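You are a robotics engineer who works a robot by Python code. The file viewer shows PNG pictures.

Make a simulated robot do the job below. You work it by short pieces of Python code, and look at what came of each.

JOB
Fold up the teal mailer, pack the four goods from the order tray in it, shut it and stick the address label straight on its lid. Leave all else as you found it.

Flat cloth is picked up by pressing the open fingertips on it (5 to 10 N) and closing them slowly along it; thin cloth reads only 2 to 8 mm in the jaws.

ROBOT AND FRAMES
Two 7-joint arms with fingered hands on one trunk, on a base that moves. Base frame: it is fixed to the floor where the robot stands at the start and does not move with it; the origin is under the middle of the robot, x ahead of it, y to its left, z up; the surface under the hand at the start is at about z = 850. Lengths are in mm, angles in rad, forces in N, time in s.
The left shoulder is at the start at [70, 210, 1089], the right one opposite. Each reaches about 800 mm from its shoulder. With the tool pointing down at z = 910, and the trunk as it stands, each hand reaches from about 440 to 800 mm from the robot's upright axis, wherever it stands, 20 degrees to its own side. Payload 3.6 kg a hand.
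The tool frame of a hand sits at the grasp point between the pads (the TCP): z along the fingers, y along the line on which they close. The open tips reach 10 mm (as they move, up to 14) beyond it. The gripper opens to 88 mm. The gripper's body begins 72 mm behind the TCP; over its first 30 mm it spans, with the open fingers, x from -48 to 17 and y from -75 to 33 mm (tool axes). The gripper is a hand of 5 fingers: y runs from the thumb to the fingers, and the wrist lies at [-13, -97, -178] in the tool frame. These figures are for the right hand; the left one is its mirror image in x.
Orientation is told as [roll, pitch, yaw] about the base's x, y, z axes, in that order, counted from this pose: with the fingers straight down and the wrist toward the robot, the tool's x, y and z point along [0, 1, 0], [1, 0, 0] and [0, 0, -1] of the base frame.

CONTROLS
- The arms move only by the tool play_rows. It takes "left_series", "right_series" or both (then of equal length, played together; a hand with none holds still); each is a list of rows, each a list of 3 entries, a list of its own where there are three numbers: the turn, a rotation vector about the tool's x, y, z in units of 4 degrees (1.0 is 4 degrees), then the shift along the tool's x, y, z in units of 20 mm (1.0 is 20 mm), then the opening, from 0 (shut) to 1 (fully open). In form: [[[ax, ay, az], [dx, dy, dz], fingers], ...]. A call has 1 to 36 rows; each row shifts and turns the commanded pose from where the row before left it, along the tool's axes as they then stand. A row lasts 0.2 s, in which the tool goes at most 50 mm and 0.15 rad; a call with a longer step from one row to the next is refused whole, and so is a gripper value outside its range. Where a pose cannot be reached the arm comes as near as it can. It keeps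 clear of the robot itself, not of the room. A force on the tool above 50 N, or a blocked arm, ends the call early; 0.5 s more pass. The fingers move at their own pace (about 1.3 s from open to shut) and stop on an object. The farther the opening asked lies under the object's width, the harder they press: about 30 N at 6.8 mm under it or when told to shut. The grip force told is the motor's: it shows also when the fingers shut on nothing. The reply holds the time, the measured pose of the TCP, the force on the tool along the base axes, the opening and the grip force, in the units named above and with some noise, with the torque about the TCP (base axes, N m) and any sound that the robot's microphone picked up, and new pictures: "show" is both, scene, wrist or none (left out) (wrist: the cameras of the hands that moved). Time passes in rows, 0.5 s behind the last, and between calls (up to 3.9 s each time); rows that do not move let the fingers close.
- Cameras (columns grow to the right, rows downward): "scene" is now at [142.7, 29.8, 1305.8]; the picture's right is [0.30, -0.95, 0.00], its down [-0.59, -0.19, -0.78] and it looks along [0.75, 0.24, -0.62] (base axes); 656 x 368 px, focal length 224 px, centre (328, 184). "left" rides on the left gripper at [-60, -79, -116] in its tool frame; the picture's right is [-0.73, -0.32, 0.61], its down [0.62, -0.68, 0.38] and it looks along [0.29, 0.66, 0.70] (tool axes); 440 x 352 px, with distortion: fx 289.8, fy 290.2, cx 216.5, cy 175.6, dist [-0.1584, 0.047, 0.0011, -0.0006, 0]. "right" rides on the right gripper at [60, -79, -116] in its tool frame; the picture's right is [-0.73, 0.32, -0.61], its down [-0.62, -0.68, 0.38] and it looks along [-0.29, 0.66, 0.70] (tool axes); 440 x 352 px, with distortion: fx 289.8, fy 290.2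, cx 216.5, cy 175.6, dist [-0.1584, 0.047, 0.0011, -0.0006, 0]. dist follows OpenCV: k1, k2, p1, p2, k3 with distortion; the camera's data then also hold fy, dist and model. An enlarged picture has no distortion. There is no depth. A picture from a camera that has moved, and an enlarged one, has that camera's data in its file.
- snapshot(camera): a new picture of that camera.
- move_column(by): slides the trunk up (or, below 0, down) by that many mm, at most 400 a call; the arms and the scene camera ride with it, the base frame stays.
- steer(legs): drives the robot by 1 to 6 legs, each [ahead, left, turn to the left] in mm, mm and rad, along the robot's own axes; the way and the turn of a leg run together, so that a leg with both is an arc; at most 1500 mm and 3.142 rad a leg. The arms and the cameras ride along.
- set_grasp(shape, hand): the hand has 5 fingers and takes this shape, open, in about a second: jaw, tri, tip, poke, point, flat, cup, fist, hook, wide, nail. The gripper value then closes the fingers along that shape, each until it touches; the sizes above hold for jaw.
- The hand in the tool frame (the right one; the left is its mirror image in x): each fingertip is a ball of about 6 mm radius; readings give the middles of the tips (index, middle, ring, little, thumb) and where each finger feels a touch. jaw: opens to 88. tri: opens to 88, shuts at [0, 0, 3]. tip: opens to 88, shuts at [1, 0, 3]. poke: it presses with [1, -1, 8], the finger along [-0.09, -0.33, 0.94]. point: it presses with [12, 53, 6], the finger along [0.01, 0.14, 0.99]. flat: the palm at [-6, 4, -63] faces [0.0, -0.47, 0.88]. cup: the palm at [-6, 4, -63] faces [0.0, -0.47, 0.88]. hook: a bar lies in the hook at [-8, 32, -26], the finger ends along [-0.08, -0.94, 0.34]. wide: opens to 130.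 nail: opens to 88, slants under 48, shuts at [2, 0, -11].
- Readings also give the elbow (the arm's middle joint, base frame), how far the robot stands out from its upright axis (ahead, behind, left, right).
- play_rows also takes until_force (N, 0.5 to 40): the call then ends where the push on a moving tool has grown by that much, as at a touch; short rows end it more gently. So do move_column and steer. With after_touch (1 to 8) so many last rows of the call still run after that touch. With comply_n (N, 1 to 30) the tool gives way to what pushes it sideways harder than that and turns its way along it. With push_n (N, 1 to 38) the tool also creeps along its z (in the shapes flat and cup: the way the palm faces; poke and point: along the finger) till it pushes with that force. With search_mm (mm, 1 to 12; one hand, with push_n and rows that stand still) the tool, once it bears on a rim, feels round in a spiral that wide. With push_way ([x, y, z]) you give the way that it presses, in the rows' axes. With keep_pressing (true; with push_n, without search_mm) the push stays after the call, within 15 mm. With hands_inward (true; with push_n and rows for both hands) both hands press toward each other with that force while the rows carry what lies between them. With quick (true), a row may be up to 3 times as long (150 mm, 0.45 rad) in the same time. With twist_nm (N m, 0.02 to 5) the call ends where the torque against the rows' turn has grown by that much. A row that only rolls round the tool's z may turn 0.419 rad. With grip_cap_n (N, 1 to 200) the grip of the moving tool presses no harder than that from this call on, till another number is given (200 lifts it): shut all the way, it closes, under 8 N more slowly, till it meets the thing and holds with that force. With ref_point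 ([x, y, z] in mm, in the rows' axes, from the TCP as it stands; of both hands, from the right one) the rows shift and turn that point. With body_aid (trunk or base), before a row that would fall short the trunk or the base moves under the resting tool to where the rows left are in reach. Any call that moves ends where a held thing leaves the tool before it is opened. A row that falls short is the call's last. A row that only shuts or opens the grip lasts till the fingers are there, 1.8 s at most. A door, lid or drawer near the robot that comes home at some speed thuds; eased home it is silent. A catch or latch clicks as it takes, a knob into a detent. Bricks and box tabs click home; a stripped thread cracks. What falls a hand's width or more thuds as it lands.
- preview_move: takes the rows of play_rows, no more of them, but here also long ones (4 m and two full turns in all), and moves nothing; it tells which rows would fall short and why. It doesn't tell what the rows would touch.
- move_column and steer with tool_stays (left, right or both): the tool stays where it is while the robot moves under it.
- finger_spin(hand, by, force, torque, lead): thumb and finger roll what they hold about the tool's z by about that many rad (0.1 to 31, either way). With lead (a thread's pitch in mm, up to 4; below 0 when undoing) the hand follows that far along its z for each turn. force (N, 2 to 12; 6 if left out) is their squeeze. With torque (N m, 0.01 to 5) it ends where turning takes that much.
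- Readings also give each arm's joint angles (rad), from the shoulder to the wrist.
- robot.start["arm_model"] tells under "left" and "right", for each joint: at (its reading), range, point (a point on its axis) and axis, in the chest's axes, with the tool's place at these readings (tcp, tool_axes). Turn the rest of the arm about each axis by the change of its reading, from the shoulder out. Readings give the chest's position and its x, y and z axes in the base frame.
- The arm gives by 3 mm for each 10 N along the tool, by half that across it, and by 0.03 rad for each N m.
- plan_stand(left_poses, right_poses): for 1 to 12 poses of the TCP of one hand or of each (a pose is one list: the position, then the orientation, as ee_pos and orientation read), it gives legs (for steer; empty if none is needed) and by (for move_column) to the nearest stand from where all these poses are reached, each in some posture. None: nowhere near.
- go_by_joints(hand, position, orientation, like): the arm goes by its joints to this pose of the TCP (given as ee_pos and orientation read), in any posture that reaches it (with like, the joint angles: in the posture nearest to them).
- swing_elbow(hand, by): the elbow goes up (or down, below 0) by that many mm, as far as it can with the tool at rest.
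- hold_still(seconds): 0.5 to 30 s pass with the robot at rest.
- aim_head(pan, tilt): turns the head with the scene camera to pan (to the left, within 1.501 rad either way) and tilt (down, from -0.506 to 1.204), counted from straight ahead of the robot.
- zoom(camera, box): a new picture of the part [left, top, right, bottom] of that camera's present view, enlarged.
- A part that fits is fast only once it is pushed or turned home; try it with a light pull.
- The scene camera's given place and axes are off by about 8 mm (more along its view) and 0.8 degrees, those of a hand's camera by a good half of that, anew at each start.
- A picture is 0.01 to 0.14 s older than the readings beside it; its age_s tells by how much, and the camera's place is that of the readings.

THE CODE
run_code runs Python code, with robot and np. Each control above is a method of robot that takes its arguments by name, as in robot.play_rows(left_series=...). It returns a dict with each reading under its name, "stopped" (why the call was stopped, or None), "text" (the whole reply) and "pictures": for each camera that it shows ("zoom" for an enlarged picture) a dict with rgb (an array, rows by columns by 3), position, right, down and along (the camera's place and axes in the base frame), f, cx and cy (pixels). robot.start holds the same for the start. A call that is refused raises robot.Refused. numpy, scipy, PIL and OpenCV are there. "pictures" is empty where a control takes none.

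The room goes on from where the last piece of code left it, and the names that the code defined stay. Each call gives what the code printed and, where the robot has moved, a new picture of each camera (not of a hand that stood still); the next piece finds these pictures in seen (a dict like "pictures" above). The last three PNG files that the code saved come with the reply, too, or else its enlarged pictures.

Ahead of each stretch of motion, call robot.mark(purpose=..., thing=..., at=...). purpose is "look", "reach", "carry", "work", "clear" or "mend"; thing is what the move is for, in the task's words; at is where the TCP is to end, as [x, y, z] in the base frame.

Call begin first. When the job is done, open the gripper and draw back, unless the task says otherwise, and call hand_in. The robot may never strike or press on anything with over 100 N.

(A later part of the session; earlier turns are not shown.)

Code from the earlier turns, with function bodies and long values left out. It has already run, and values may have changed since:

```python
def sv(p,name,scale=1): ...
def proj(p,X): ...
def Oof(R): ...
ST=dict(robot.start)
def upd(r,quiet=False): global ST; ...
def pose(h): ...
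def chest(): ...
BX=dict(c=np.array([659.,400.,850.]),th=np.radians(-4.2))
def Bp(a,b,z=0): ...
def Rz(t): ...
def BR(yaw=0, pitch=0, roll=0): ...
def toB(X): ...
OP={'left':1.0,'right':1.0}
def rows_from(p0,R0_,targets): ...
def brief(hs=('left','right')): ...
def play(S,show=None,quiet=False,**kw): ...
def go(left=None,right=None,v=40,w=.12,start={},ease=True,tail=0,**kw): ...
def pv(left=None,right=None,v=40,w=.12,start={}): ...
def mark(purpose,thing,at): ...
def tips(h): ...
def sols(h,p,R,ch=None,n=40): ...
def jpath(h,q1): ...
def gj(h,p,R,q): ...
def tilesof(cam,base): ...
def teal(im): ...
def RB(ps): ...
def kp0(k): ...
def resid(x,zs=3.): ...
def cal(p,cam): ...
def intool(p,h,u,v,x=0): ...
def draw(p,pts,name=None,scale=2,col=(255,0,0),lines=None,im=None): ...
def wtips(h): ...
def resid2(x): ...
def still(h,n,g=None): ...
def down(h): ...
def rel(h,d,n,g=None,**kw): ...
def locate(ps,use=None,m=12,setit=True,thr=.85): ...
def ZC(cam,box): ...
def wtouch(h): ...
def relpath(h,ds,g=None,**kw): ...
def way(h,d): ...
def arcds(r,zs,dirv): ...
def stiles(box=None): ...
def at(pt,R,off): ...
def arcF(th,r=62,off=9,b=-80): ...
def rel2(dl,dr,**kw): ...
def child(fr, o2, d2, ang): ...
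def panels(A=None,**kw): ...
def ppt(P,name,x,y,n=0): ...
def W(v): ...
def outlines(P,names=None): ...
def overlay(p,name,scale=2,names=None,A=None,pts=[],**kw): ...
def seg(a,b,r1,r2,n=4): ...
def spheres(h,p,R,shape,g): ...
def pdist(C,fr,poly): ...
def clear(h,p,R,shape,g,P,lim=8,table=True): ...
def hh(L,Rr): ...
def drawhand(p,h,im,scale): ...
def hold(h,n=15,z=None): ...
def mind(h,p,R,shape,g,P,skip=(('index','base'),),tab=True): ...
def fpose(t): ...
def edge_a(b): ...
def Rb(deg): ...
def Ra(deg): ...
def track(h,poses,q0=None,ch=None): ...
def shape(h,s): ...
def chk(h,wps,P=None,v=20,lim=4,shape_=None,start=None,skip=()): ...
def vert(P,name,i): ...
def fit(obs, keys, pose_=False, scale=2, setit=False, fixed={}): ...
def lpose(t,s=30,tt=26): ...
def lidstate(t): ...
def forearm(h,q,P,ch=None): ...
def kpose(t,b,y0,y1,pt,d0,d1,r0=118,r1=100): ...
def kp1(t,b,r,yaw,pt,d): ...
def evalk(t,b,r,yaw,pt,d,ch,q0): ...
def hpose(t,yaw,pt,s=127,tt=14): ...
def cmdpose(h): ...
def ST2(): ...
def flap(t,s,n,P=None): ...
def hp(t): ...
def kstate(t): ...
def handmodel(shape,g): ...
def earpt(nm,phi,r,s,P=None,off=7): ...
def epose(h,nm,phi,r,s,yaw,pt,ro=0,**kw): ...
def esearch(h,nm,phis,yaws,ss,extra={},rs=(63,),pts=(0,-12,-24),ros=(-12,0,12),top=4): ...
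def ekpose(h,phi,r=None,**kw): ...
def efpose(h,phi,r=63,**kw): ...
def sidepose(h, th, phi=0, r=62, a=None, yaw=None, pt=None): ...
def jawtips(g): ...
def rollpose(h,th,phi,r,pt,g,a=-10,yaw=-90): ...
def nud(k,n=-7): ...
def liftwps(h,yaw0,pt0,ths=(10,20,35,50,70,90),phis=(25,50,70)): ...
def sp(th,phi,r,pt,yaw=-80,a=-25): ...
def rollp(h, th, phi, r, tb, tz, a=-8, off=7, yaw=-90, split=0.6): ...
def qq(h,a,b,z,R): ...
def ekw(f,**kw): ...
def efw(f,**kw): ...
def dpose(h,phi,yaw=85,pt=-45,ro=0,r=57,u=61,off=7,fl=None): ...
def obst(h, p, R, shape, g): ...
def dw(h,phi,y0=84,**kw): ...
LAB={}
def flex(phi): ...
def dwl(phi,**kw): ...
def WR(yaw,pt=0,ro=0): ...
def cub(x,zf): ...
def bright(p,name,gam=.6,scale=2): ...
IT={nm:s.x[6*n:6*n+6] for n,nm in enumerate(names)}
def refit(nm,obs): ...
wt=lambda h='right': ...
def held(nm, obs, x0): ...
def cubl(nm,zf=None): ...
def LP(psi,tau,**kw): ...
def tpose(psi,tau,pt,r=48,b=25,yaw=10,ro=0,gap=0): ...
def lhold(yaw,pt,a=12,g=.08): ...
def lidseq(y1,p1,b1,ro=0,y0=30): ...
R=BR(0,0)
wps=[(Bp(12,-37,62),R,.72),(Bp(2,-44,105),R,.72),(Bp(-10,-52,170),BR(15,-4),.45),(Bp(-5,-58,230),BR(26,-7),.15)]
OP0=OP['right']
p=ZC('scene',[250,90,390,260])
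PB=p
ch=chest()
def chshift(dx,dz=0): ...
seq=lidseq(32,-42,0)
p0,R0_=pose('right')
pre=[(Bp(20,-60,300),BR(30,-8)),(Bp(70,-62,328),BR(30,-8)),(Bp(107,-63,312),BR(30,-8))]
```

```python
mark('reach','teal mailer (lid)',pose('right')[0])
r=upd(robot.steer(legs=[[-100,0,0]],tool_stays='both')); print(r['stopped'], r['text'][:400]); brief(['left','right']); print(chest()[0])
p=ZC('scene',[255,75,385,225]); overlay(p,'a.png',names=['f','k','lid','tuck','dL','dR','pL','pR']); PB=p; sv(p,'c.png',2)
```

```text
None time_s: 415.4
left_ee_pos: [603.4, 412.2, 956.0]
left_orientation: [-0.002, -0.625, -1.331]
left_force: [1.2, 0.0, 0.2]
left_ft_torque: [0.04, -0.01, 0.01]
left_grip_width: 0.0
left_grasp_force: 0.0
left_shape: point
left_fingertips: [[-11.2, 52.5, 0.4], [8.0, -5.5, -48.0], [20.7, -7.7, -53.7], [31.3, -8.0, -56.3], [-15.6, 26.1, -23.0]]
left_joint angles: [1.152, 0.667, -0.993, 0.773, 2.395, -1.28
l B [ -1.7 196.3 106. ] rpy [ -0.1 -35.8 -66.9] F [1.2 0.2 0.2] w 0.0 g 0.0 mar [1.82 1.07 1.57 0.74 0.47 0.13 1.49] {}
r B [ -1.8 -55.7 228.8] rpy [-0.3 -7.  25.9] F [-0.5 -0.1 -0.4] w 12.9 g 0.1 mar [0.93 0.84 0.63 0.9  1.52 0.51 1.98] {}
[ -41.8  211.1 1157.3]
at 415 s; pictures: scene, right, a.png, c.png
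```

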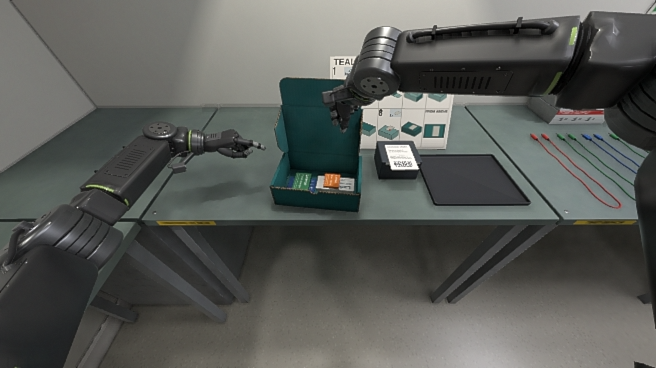

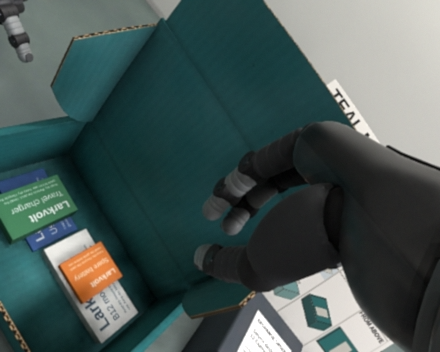

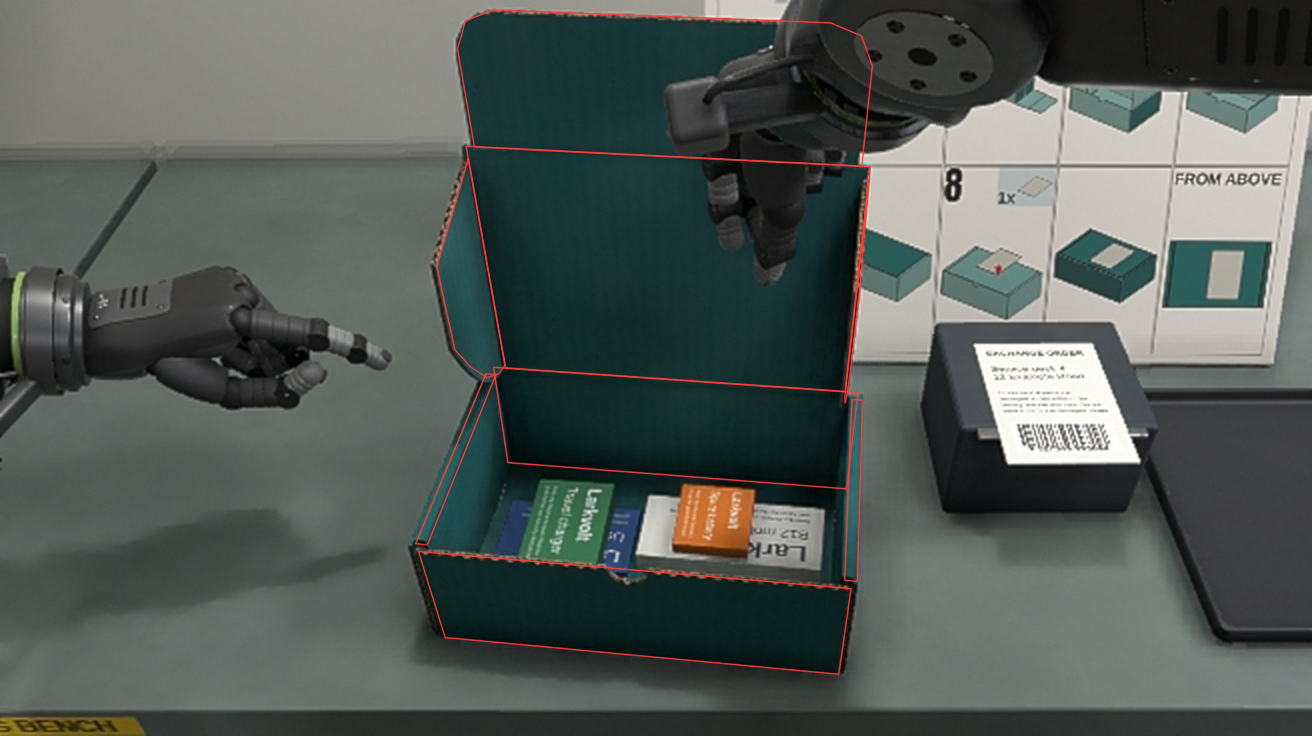

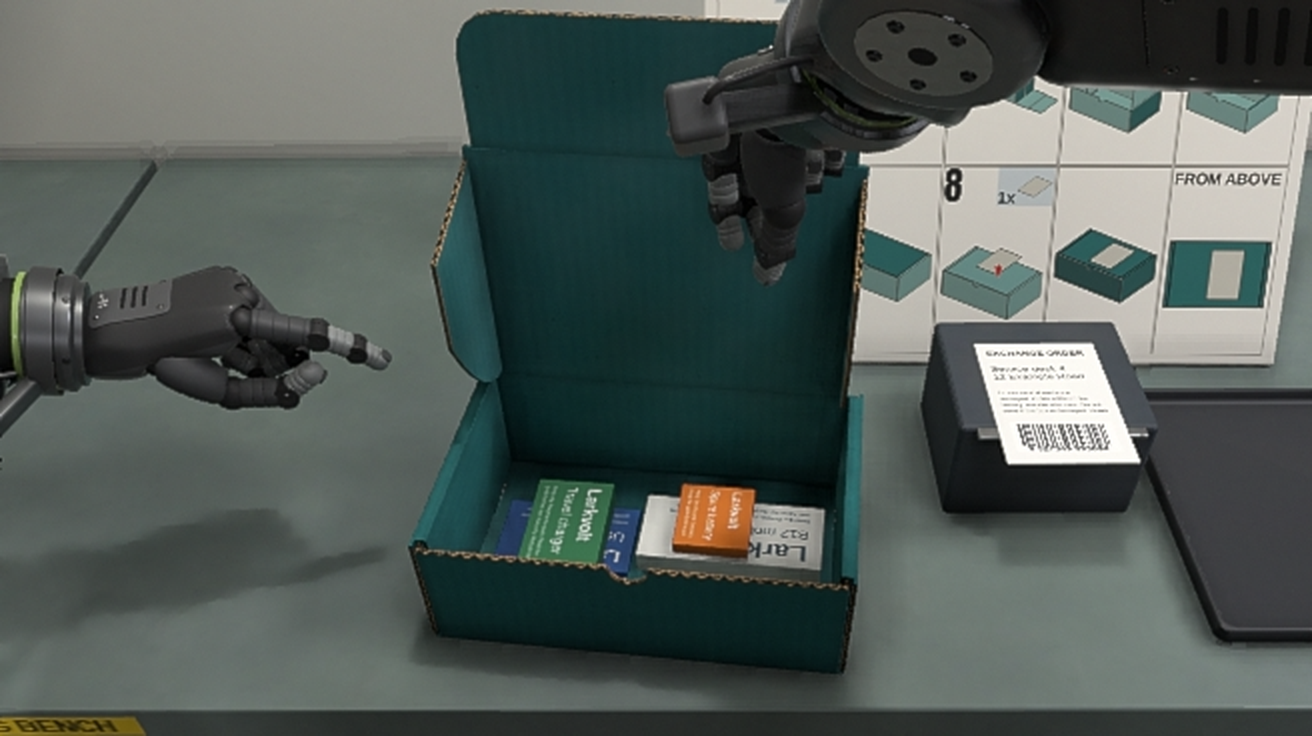

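```python
LAB['s5']=ZC('scene',[365,130,435,190]); 
pl_=cal(upd(robot.snapshot(camera='left'))['pictures']['left'] if False else robot.snapshot(camera='left')['pictures']['left'],'left')
overlay(pl_,'a.png',names=['f','k','lid','tuck','dL','pL','sL'])
def lhold(yaw,pt,a=12,g=.08,b=116.3): R=BR(yaw,pt); return at(Bp(a,b,85.5),R,[0,g*44+6,3]),R
pl,Rl=lhold(-58,-42)
wl=[(pl+Rz(BX['th'])@np.array([-3,30,22]),BR(-61,-40),.25),(pl+[0,0,7],Rl,.08)]
chk('left',wl,lim=5,shape_='tip')
seq=lidseq(32,-42,0)
wr=[(Bp(22,-60,300),BR(30,-8),0.),(Bp(70,-62,330),BR(30,-8),0.),(Bp(105,-63,314),BR(30,-8),0.),(seq[0][0],seq[0][1],0.)]
chk('right',wr,lim=9)
for w_ in wr: print(obst('right',w_[0],w_[1],'tri',0.))
pv(left=wl,right=wr)
```

```text
left 8 [(7, [('thumb', 'sL', 4), ('thumb', 'pL', 4)])]
right 12 [(11, [('thumb', 'tuck', 8), ('thumb2', 'tuck', 3)])]
{'disp': 249, 'card': 152}
{'disp': 272, 'card': 126}
{'disp': 254, 'card': 89}
{'disp': 222, 'card': 71}
7 rows: every row is in reach
left fingertips at the last pose, as now bent (base frame): [[603.0, 298.0, 976.0], [591.0, 375.0, 972.0], [601.0, 385.0, 974.0], [610.0, 391.0, 977.0], [586.0, 329.0, 975.0]]
right fingertips at the last pose, as now bent (base frame): [[676.0, 151.0, 1127.0], [681.0, 137.0, 1127.0], [662.0, 115.0, 1173.0], [664.0, 105.0, 1178.0], [654.0, 135.0, 1123.0]]
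at 415 s; pictures: scene, a.png
```

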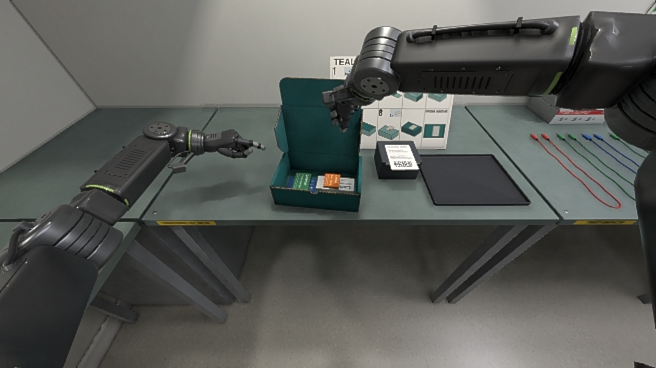

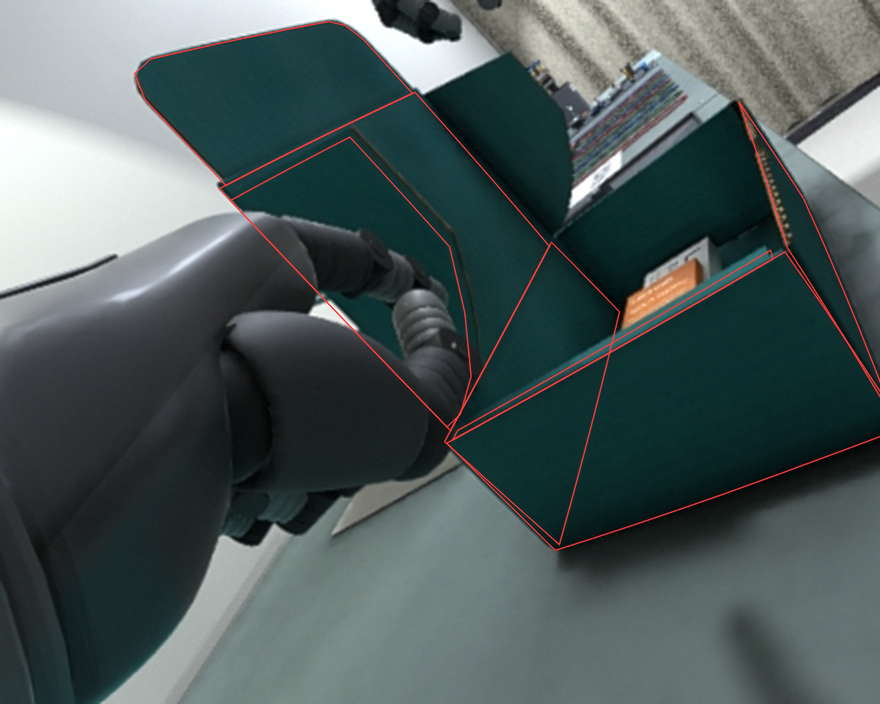

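```python
mark('reach','teal mailer (lid)',seq[0][0])
shape('left','tip')
wr[-1]=(seq[0][0]+Rz(BX['th'])@np.array([3,0,0]),seq[0][1],0.)
r=go(left=wl,right=wr,v=36)
print(wtips('left'))
p=ZC('scene',[255,60,385,225]); overlay(p,'a.png',names=['f','k','lid','tuck','dL','dR','pL','pR'])
```

```text
left tip None [[0.2, 48.3, 2.6], [7.3, -4.5, -40.4], [21.4, -5.7, -47.0], [30.9, -7.2, -52.3], [-0.9, -46.8, 1.0]] 82.2
t 419.3 stopped: None {"left joints allow a turn about the tool's z of": [0.524, -0.698], "right joints allow a turn about the tool's z of": [1.047, -0.524]}
l B [  5.5 123.5  89.3] rpy [  0.1 -42.2 -58.5] F [-0.3 -0.2 -0.2] w 5.8 g 0.2 mar [2.02 1.1  1.65 1.11 0.47 0.55 1.58] {}
r B [111.6 -63.3 279. ] rpy [ 0.1 -8.  30. ] F [-0.   0.3 -1.2] w 0.0 g 29.8 mar [1.08 0.64 0.82 0.84 1.2  0.48 2.71] {}
[array([601.19, 330.19, 942.46]), array([593.98, 369.51, 967.72]), array([604.96, 380.43, 970.29]), array([611.99, 388.35, 973.21]), array([596.45, 343.93, 930.63])]
at 420 s; pictures: scene, right, left, a.png
```

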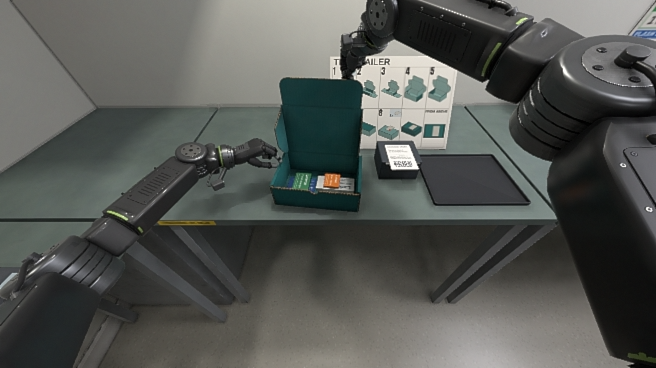

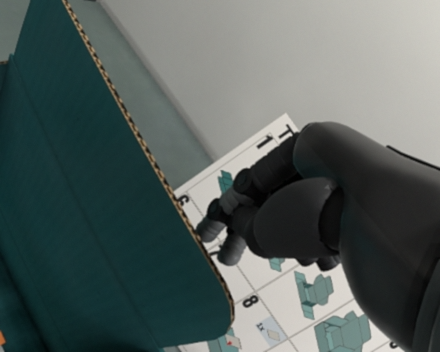

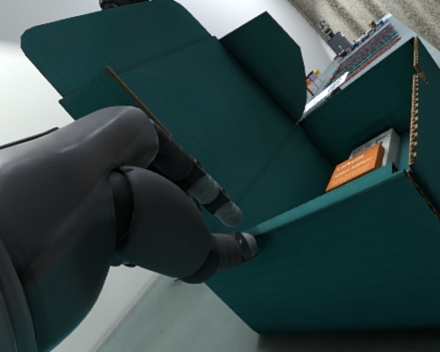

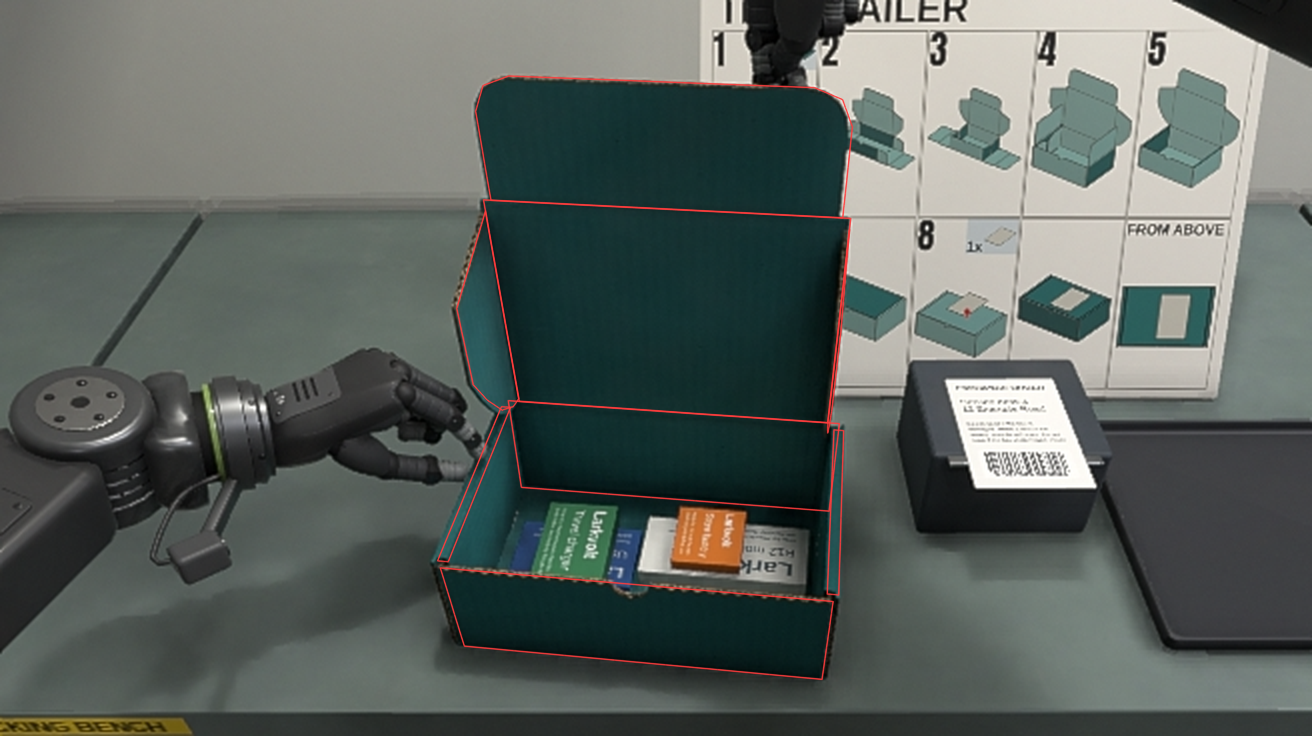

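```python
p,R=pose('left'); tgt=p+Rz(BX['th'])@np.array([0,2,-4.])
mark('work','teal mailer (hold it down)',p+[0,1.5,-9])
r=go(left=[(tgt,),(tgt+[0,0,-12],)],v=4,ease=False,until_force=3)
print([toB(t).round(1) for t in wtips('left')[::4]], wtouch('left'))
if r['stopped']:
    r=play(still('left',4),push_n=21,push_way=down('left'),keep_pressing=True); print('touch',wtouch('left'),[toB(t).round(1) for t in wtips('left')[::4]])
```

```text
t 421.0 stopped: stopped in row 5 (left hand): the force on the tool changed by as much as was asked; the commanded pose now lies on the row's line, as far along as the tool got {'left_touch': [[-1.4, 7.6, 8.0], None, None, None, None], "left joints allow a turn about the tool's z of": [0.524, -0.698], 'stopped in row 5 (left hand)': "the force on the tool changed by as much as was asked; the commanded pose now lies on the row's line, as far along as the tool got"}
l B [  5.8 125.9  81.3] rpy [  0.1 -42.3 -58.5] F [1.  0.8 1.9] w 6.6 g 0.0 mar [2.03 1.09 1.65 1.09 0.46 0.54 1.55] {'left_touch': [[-1.4, 7.6, 8.0], None, None, None, None]}
[array([ 10.6, 116.5,  85.3]), array([  2.8, 130.2,  72.6])] [array([ 10.3, 115.8,  80.5]), None, None, None, None]
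t 422.7 stopped: None {'left_mean force': [-2.31, 2.37, 11.81], 'left_still pressing with': 21, 'left_touch': [[-0.8, 13.6, 9.0], None, None, None, None], 'right_mean force': [-0.21, 0.17, -0.04], "left joints allow a turn about the tool's z of": [0.524, -0.698]}
l B [  4.1 128.8  76.7] rpy [  0.4 -43.  -58.6] F [-3.   2.7 17.5] w 7.1 g 0.0 mar [2.05 1.08 1.67 1.06 0.45 0.52 1.52] {'left_touch': [[-0.8, 13.6, 9.0], None, None, None, None]}
touch [array([ 11.8, 114.7,  79.4]), None, None, None, None] [array([ 10.7, 118.2,  83. ]), array([  1.2, 133. ,  68. ])]
at 423 s; pictures: scene, left
```

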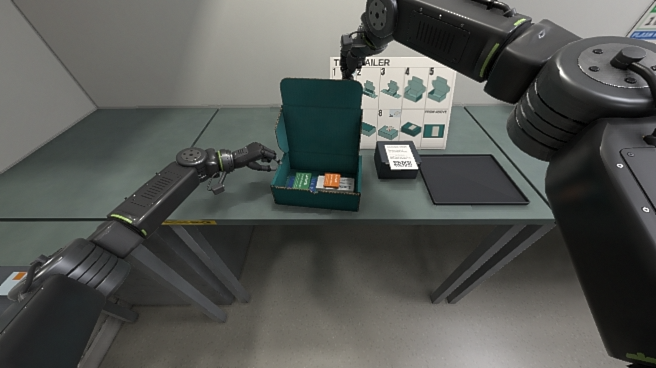

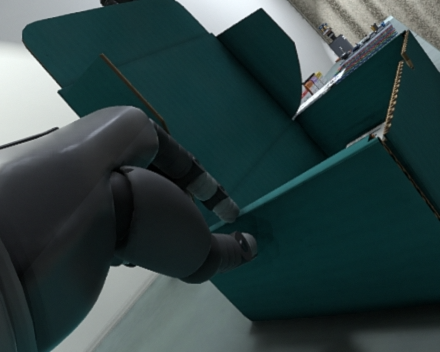

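```python
mark('work','teal mailer (shut the lid)',seq[3][0])
r=go(right=[(s[0],s[1],0.) for s in seq[1:4]],v=20)
print(ST['left_force'],wtouch('left'),wtouch('right'))
p=ZC('scene',[255,75,385,225]); overlay(p,'a.png',names=['f','k','lid','tuck','dL','dR','pL','pR'],k=90,lid=45,tuck=3)
```

```text
t 427.4 stopped: None {'left_still pressing with': 21, 'left_touch': [[-0.2, 8.6, 6.0], None, None, None, None], "right joints allow a turn about the tool's z of": [1.92, -1.745]}
r B [-57.4 -39.1 230.5] rpy [  0.3 -12.   35.1] F [-0.5 -0.2  0.4] w 0.0 g 4.6 mar [0.94 0.92 0.69 0.67 1.67 0.55 1.91] {}
[-4.4, -5.3, 21.0] [array([  8.4, 114.7,  80. ]), None, None, None, None] []
at 428 s; pictures: scene, right, left, a.png
```

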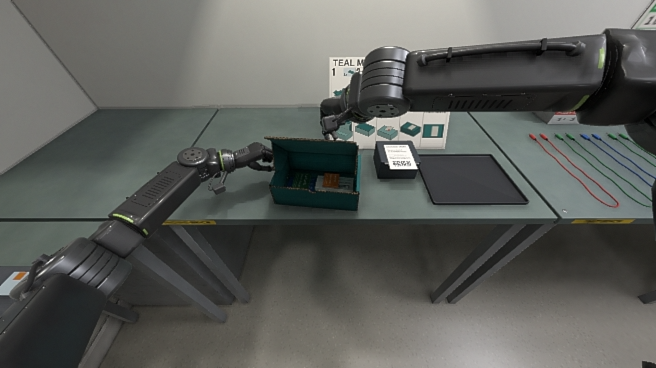

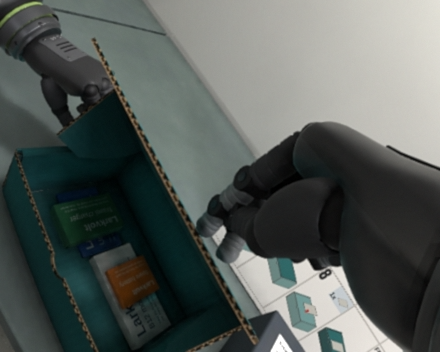

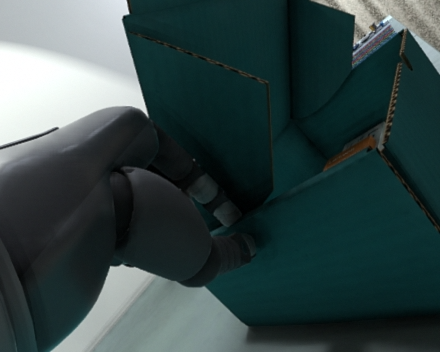

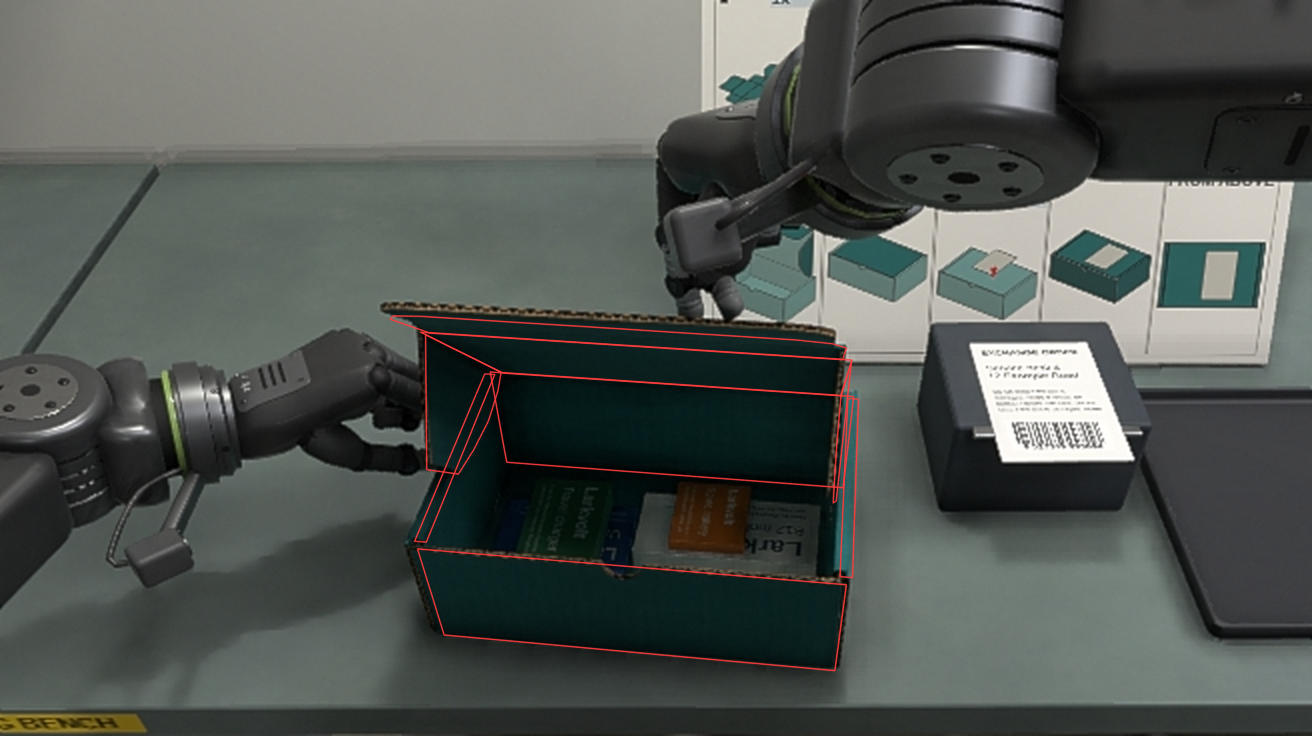

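```python
PS=ZC('scene',[265,160,375,220]); sv(PS,'a.png',2); 
PR=cal(robot.snapshot(camera='right')['pictures']['right'],'right'); bright(PR,'b.png',.6)
PL=cal(robot.snapshot(camera='left')['pictures']['left'],'left'); overlay(PL,'c.png',names=['f','k','lid','tuck','dL','dR','pL','pR','sL'],k=90,lid=45,tuck=3)
```

```text
at 431 s; pictures: a.png, b.png, c.png
```

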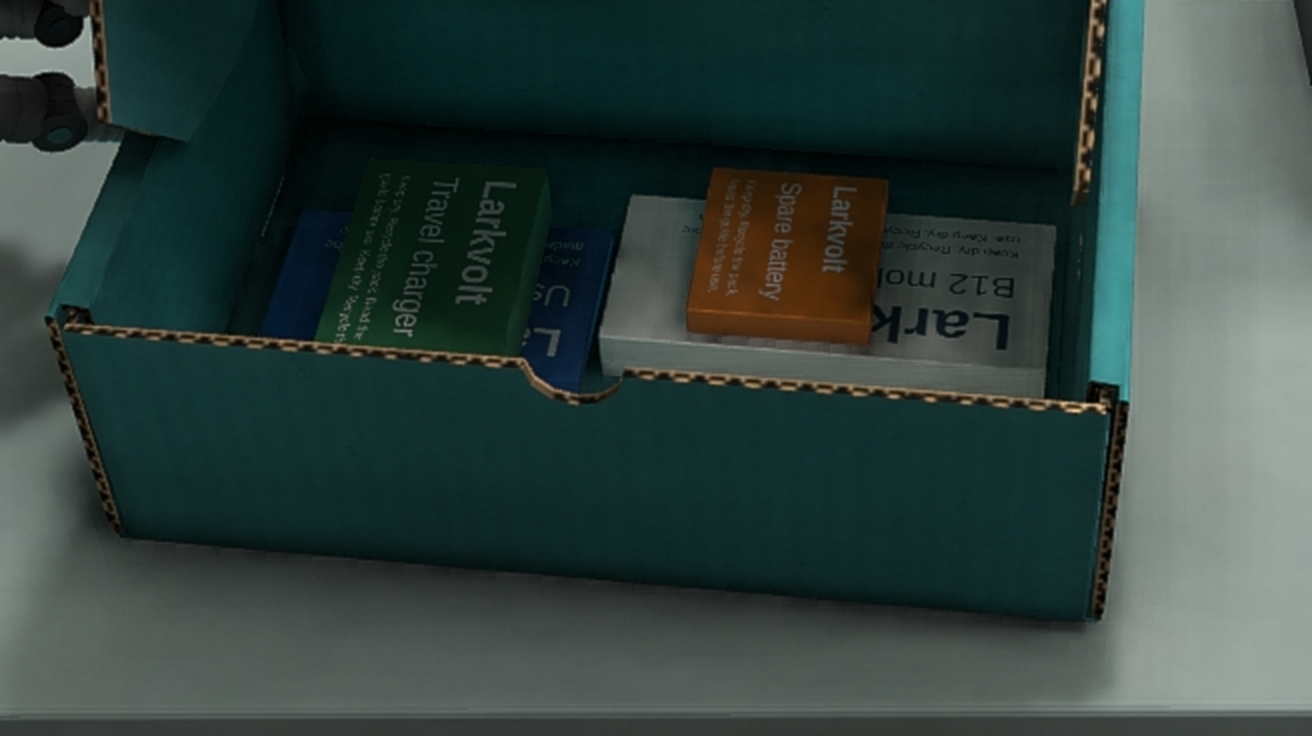

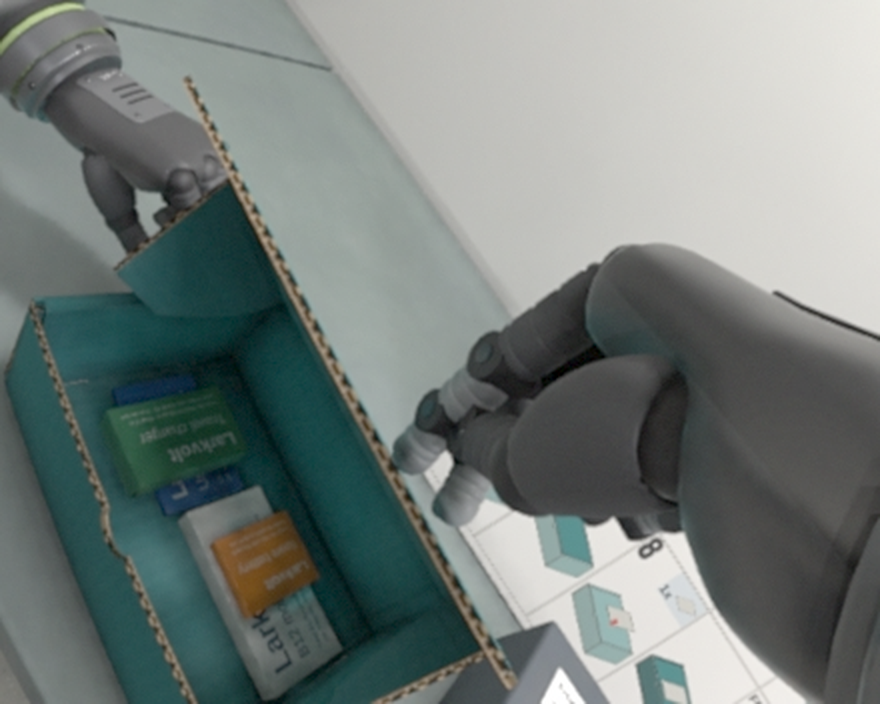

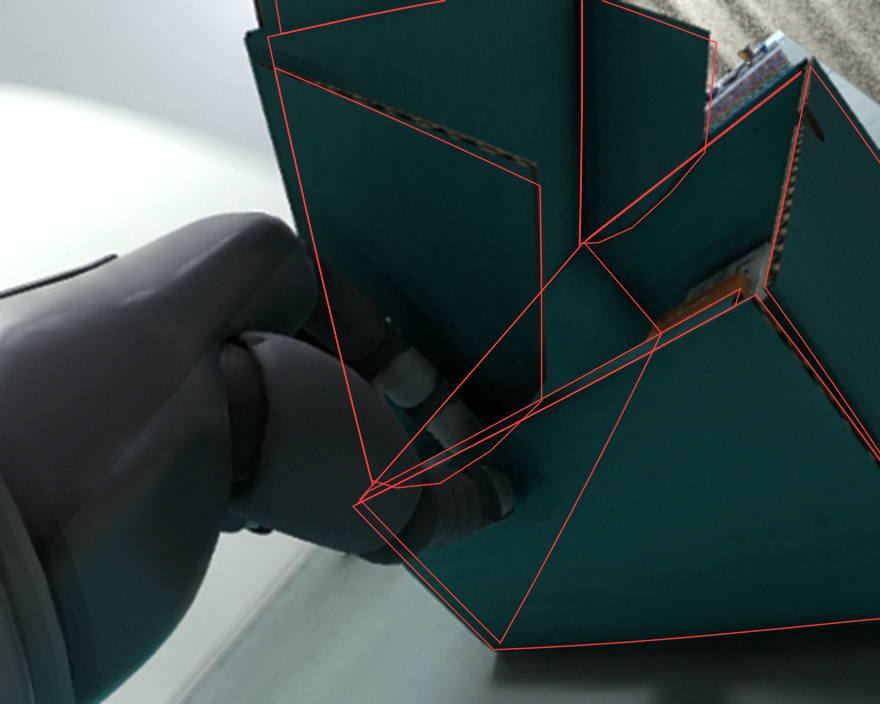

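```python
P=panels()
for i in range(4): print(i,vert(P,'f',i).round(1),(proj(PS,W(vert(P,'f',i)))*2).round(), (proj(PR,W(vert(P,'f',i)))*2).round(),(proj(PL,W(vert(P,'f',i)))*2).round())
def nearv(p,u,v,nm,P=None):
    P=P or panels(); d=[np.linalg.norm(proj(p,W(vert(P,nm,i)))*2-[u,v]) for i in range(len(P[nm][1]))]; return (p,u,v,nm,int(np.argmin(d)))
obs=[nearv(PS,66,327,'f'),nearv(PS,1107,409,'f'),nearv(PS,125,536,'f'),nearv(PS,1092,619,'f')]
fit(obs,['f'],pose_=True); fit(obs,[],pose_=True)
print(ST['left_force'])
```

```text
0 [-76.3 114.8   1.2] [140. 539.] [ 10. 390.] [979. 597.]
1 [-78.9 114.8  77.9] [ 76. 329.] [ 36. 313.] [764. 286.]
2 [ -78.9 -114.8   77.9] [1118.  417.] [243. 803.] [810.  66.]
3 [ -76.3 -114.8    1.2] [1090.  625.] [175. 802.] [902. 195.]
{'f': 88.3} pose [0.88 2.79 0.37] res mm [0.  0.1 1.5 2.7]
{} pose [1.01 2.77 0.37] res mm [0.1 0.1 1.6 2.7]
[-4.4, -5.3, 21.0]
at 431 s; pictures: none, as the robot has not moved
```

```python
fit(obs,['f'],pose_=True,setit=True)
seq=lidseq(32,-42,0)
mid=tpose(10,3,-19,b=-9,yaw=41)
wr=[(seq[4][0],seq[4][1],0.),(mid[0],mid[1],0.),(seq[5][0]+[0,0,3],seq[5][1],0.)]
mark('work','teal mailer (shut the lid)',wr[-1][0])
r=go(right=wr,v=18)
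print(ST['left_force'],wtouch('left'),wtouch('right'))
p=ZC('scene',[255,130,385,230]); overlay(p,'a.png',names=['f','k','lid','tuck','pL','pR'],k=90,lid=88,tuck=3)
```

```text
{'f': 88.3} pose [0.88 2.79 0.37] res mm [0.  0.1 1.5 2.7]
t 434.3 stopped: None {'left_still pressing with': 21, 'left_touch': [[0.3, 11.1, 7.0], None, None, None, None], "right joints allow a turn about the tool's z of": [0.524, -3.491]}
r B [-127.4   -3.3   92.4] rpy [ -0.3 -22.1  41.9] F [ 0.4 -0.   5.4] w 0.0 g 15.5 mar [1.33 0.9  0.63 0.42 2.54 0.48 1.43] {}
[-1.1, -1.7, 21.1] [array([ 10.2, 111.1,  80. ]), None, None, None, None] []
at 435 s; pictures: scene, right, left, a.png
```

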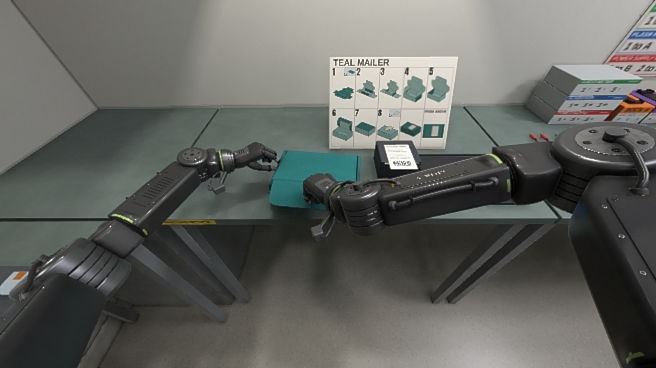

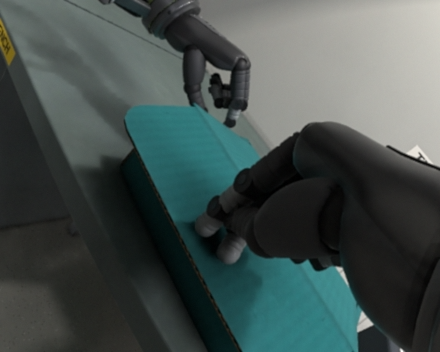

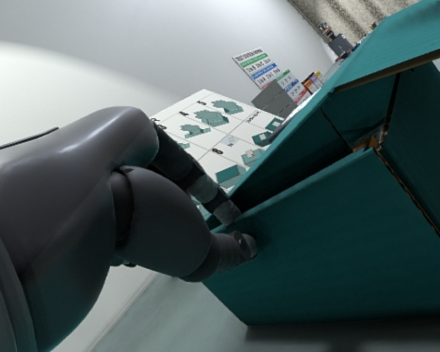

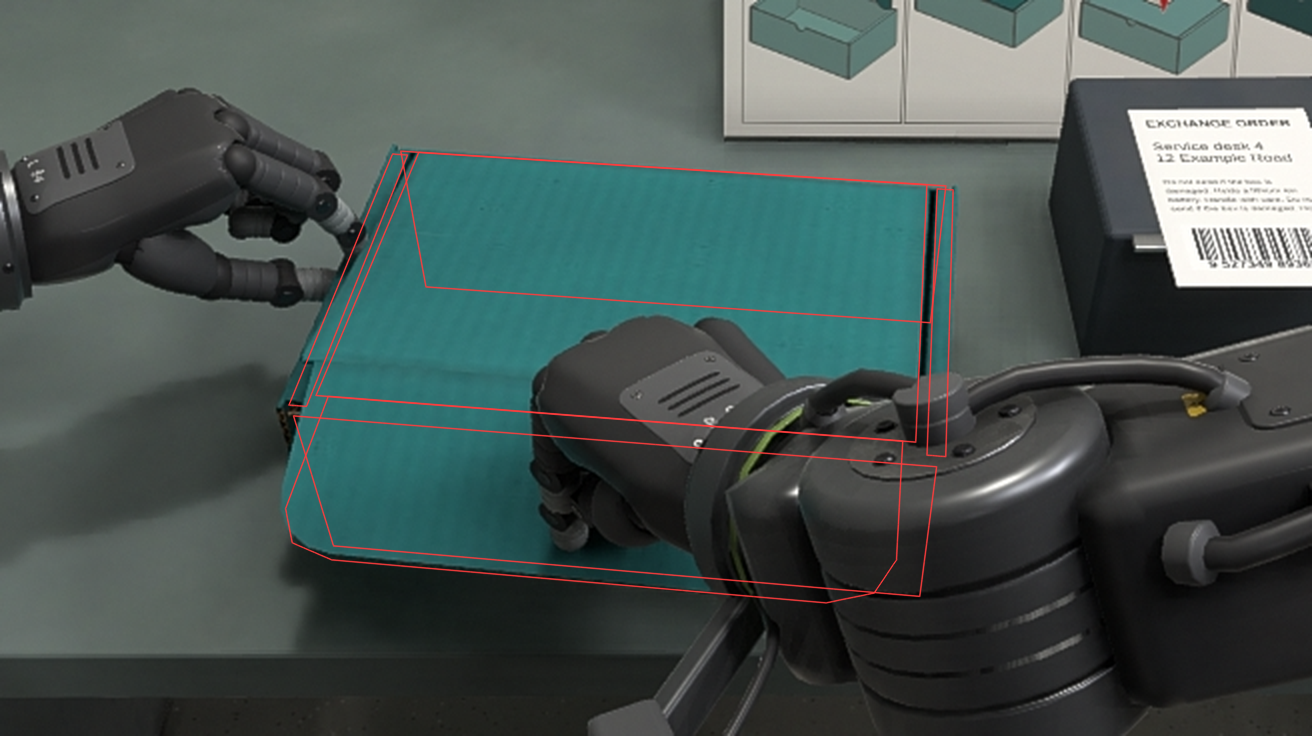

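```python
PR0,PL0,PS0=PR,PL,PS
PS=p
PR=cal(seen['right'],'right'); PL=cal(seen['left'],'left')
nm=['f','lid','tuck','dL','dR','pL','pR']
overlay(PL,'a.png',names=nm,k=90,lid=81,tuck=27); overlay(PR,'b.png',names=nm,k=90,lid=81,tuck=27)
overlay(PS0,'c.png',names=['dL','dR','pR','pL','iR','iL'],k=90,lid=43,tuck=3,pts=[])
print(IT)
```

```text
{'guide': array([498.66,  57.9 ,  10.6 ,  54.64,  84.26,   4.  ]), 'batt': array([ 587.98, -139.41,    4.53,   51.94,   45.87,    7.21]), 'phone': array([ 626.51, -239.04,   24.37,   52.21,  109.73,   13.04]), 'chg': array([ 635.81, -336.5 ,   -4.64,   74.42,   47.41,   17.12])}
at 435 s; pictures: a.png, b.png, c.png
```

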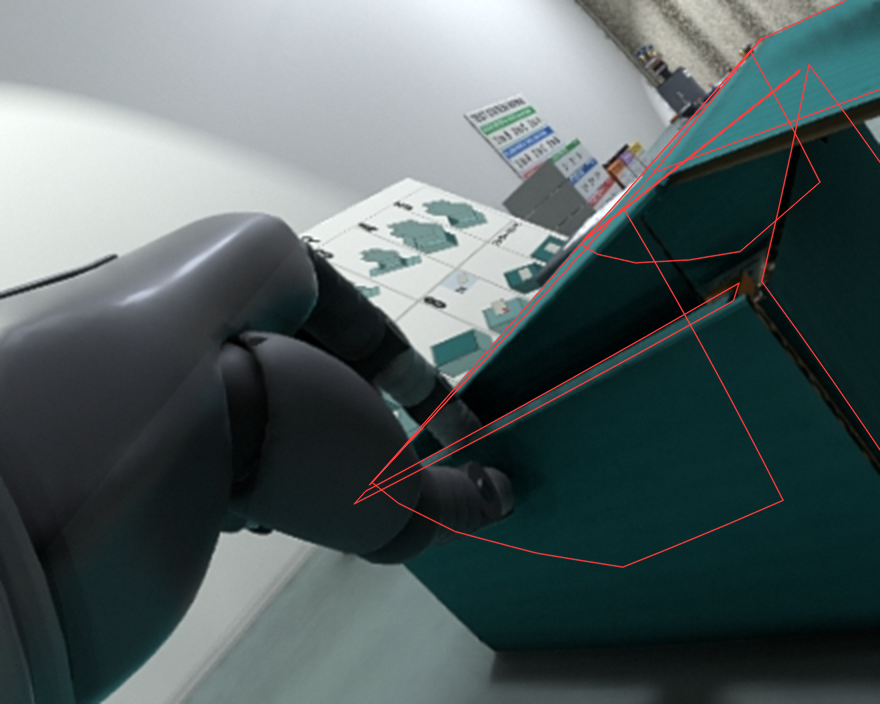

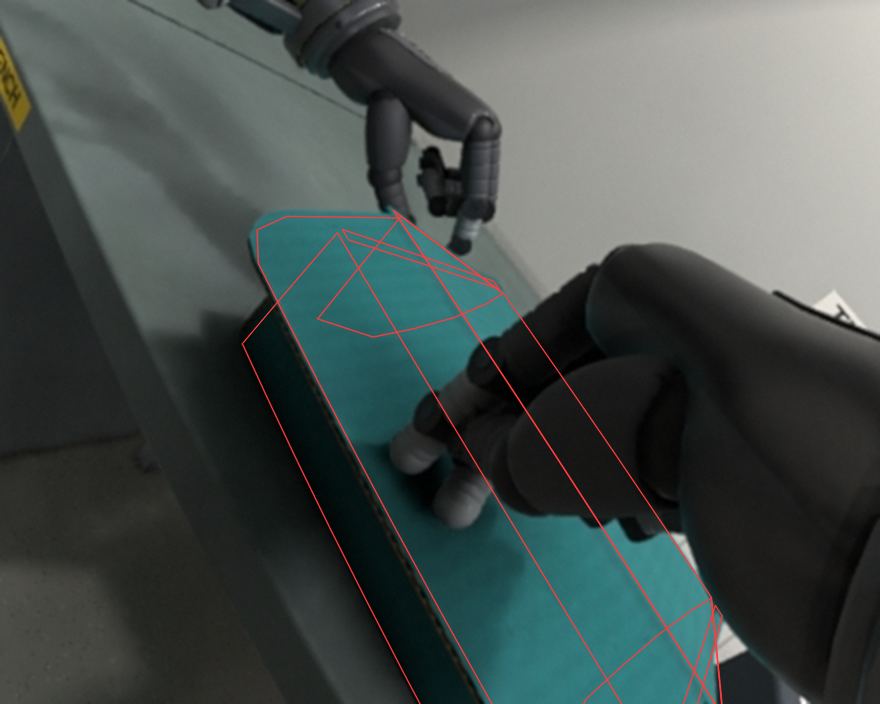

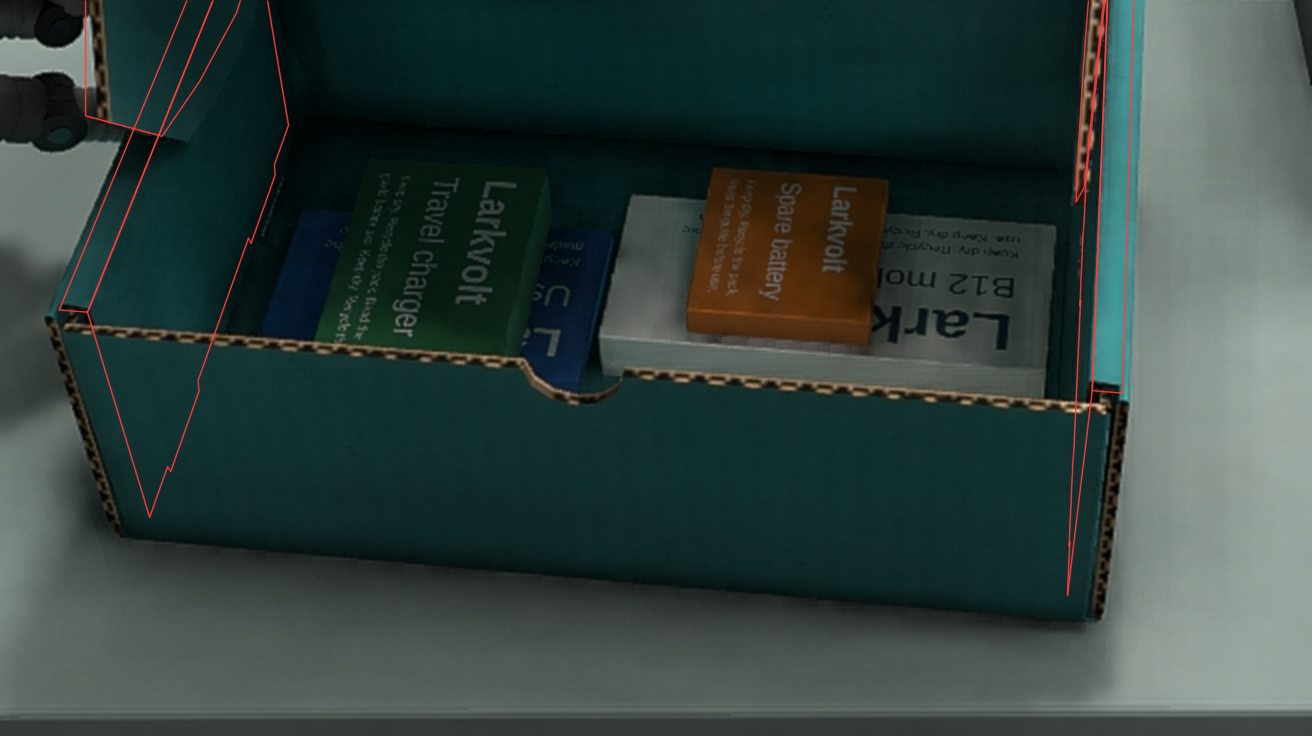

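```python
print([toB(t).round(1) for t in wtips('left')[::4]], wtouch('left'), ST['left_touch'])
z1=ZC('left',[190,160,300,248]); bright(z1,'a.png',.45)
z2=ZC('right',[185,80,265,144]); bright(z2,'b.png',.6)
z3=ZC('scene',[255,145,305,195]); bright(z3,'c.png',.6)
```

```text
[array([  7.8, 114.2,  81.9]), array([ -0.5, 126.4,  68.9])] [array([ 10.2, 111.1,  80. ]), None, None, None, None] [[0.3, 11.1, 7.0], None, None, None, None]
at 438 s; pictures: a.png, b.png, c.png
```

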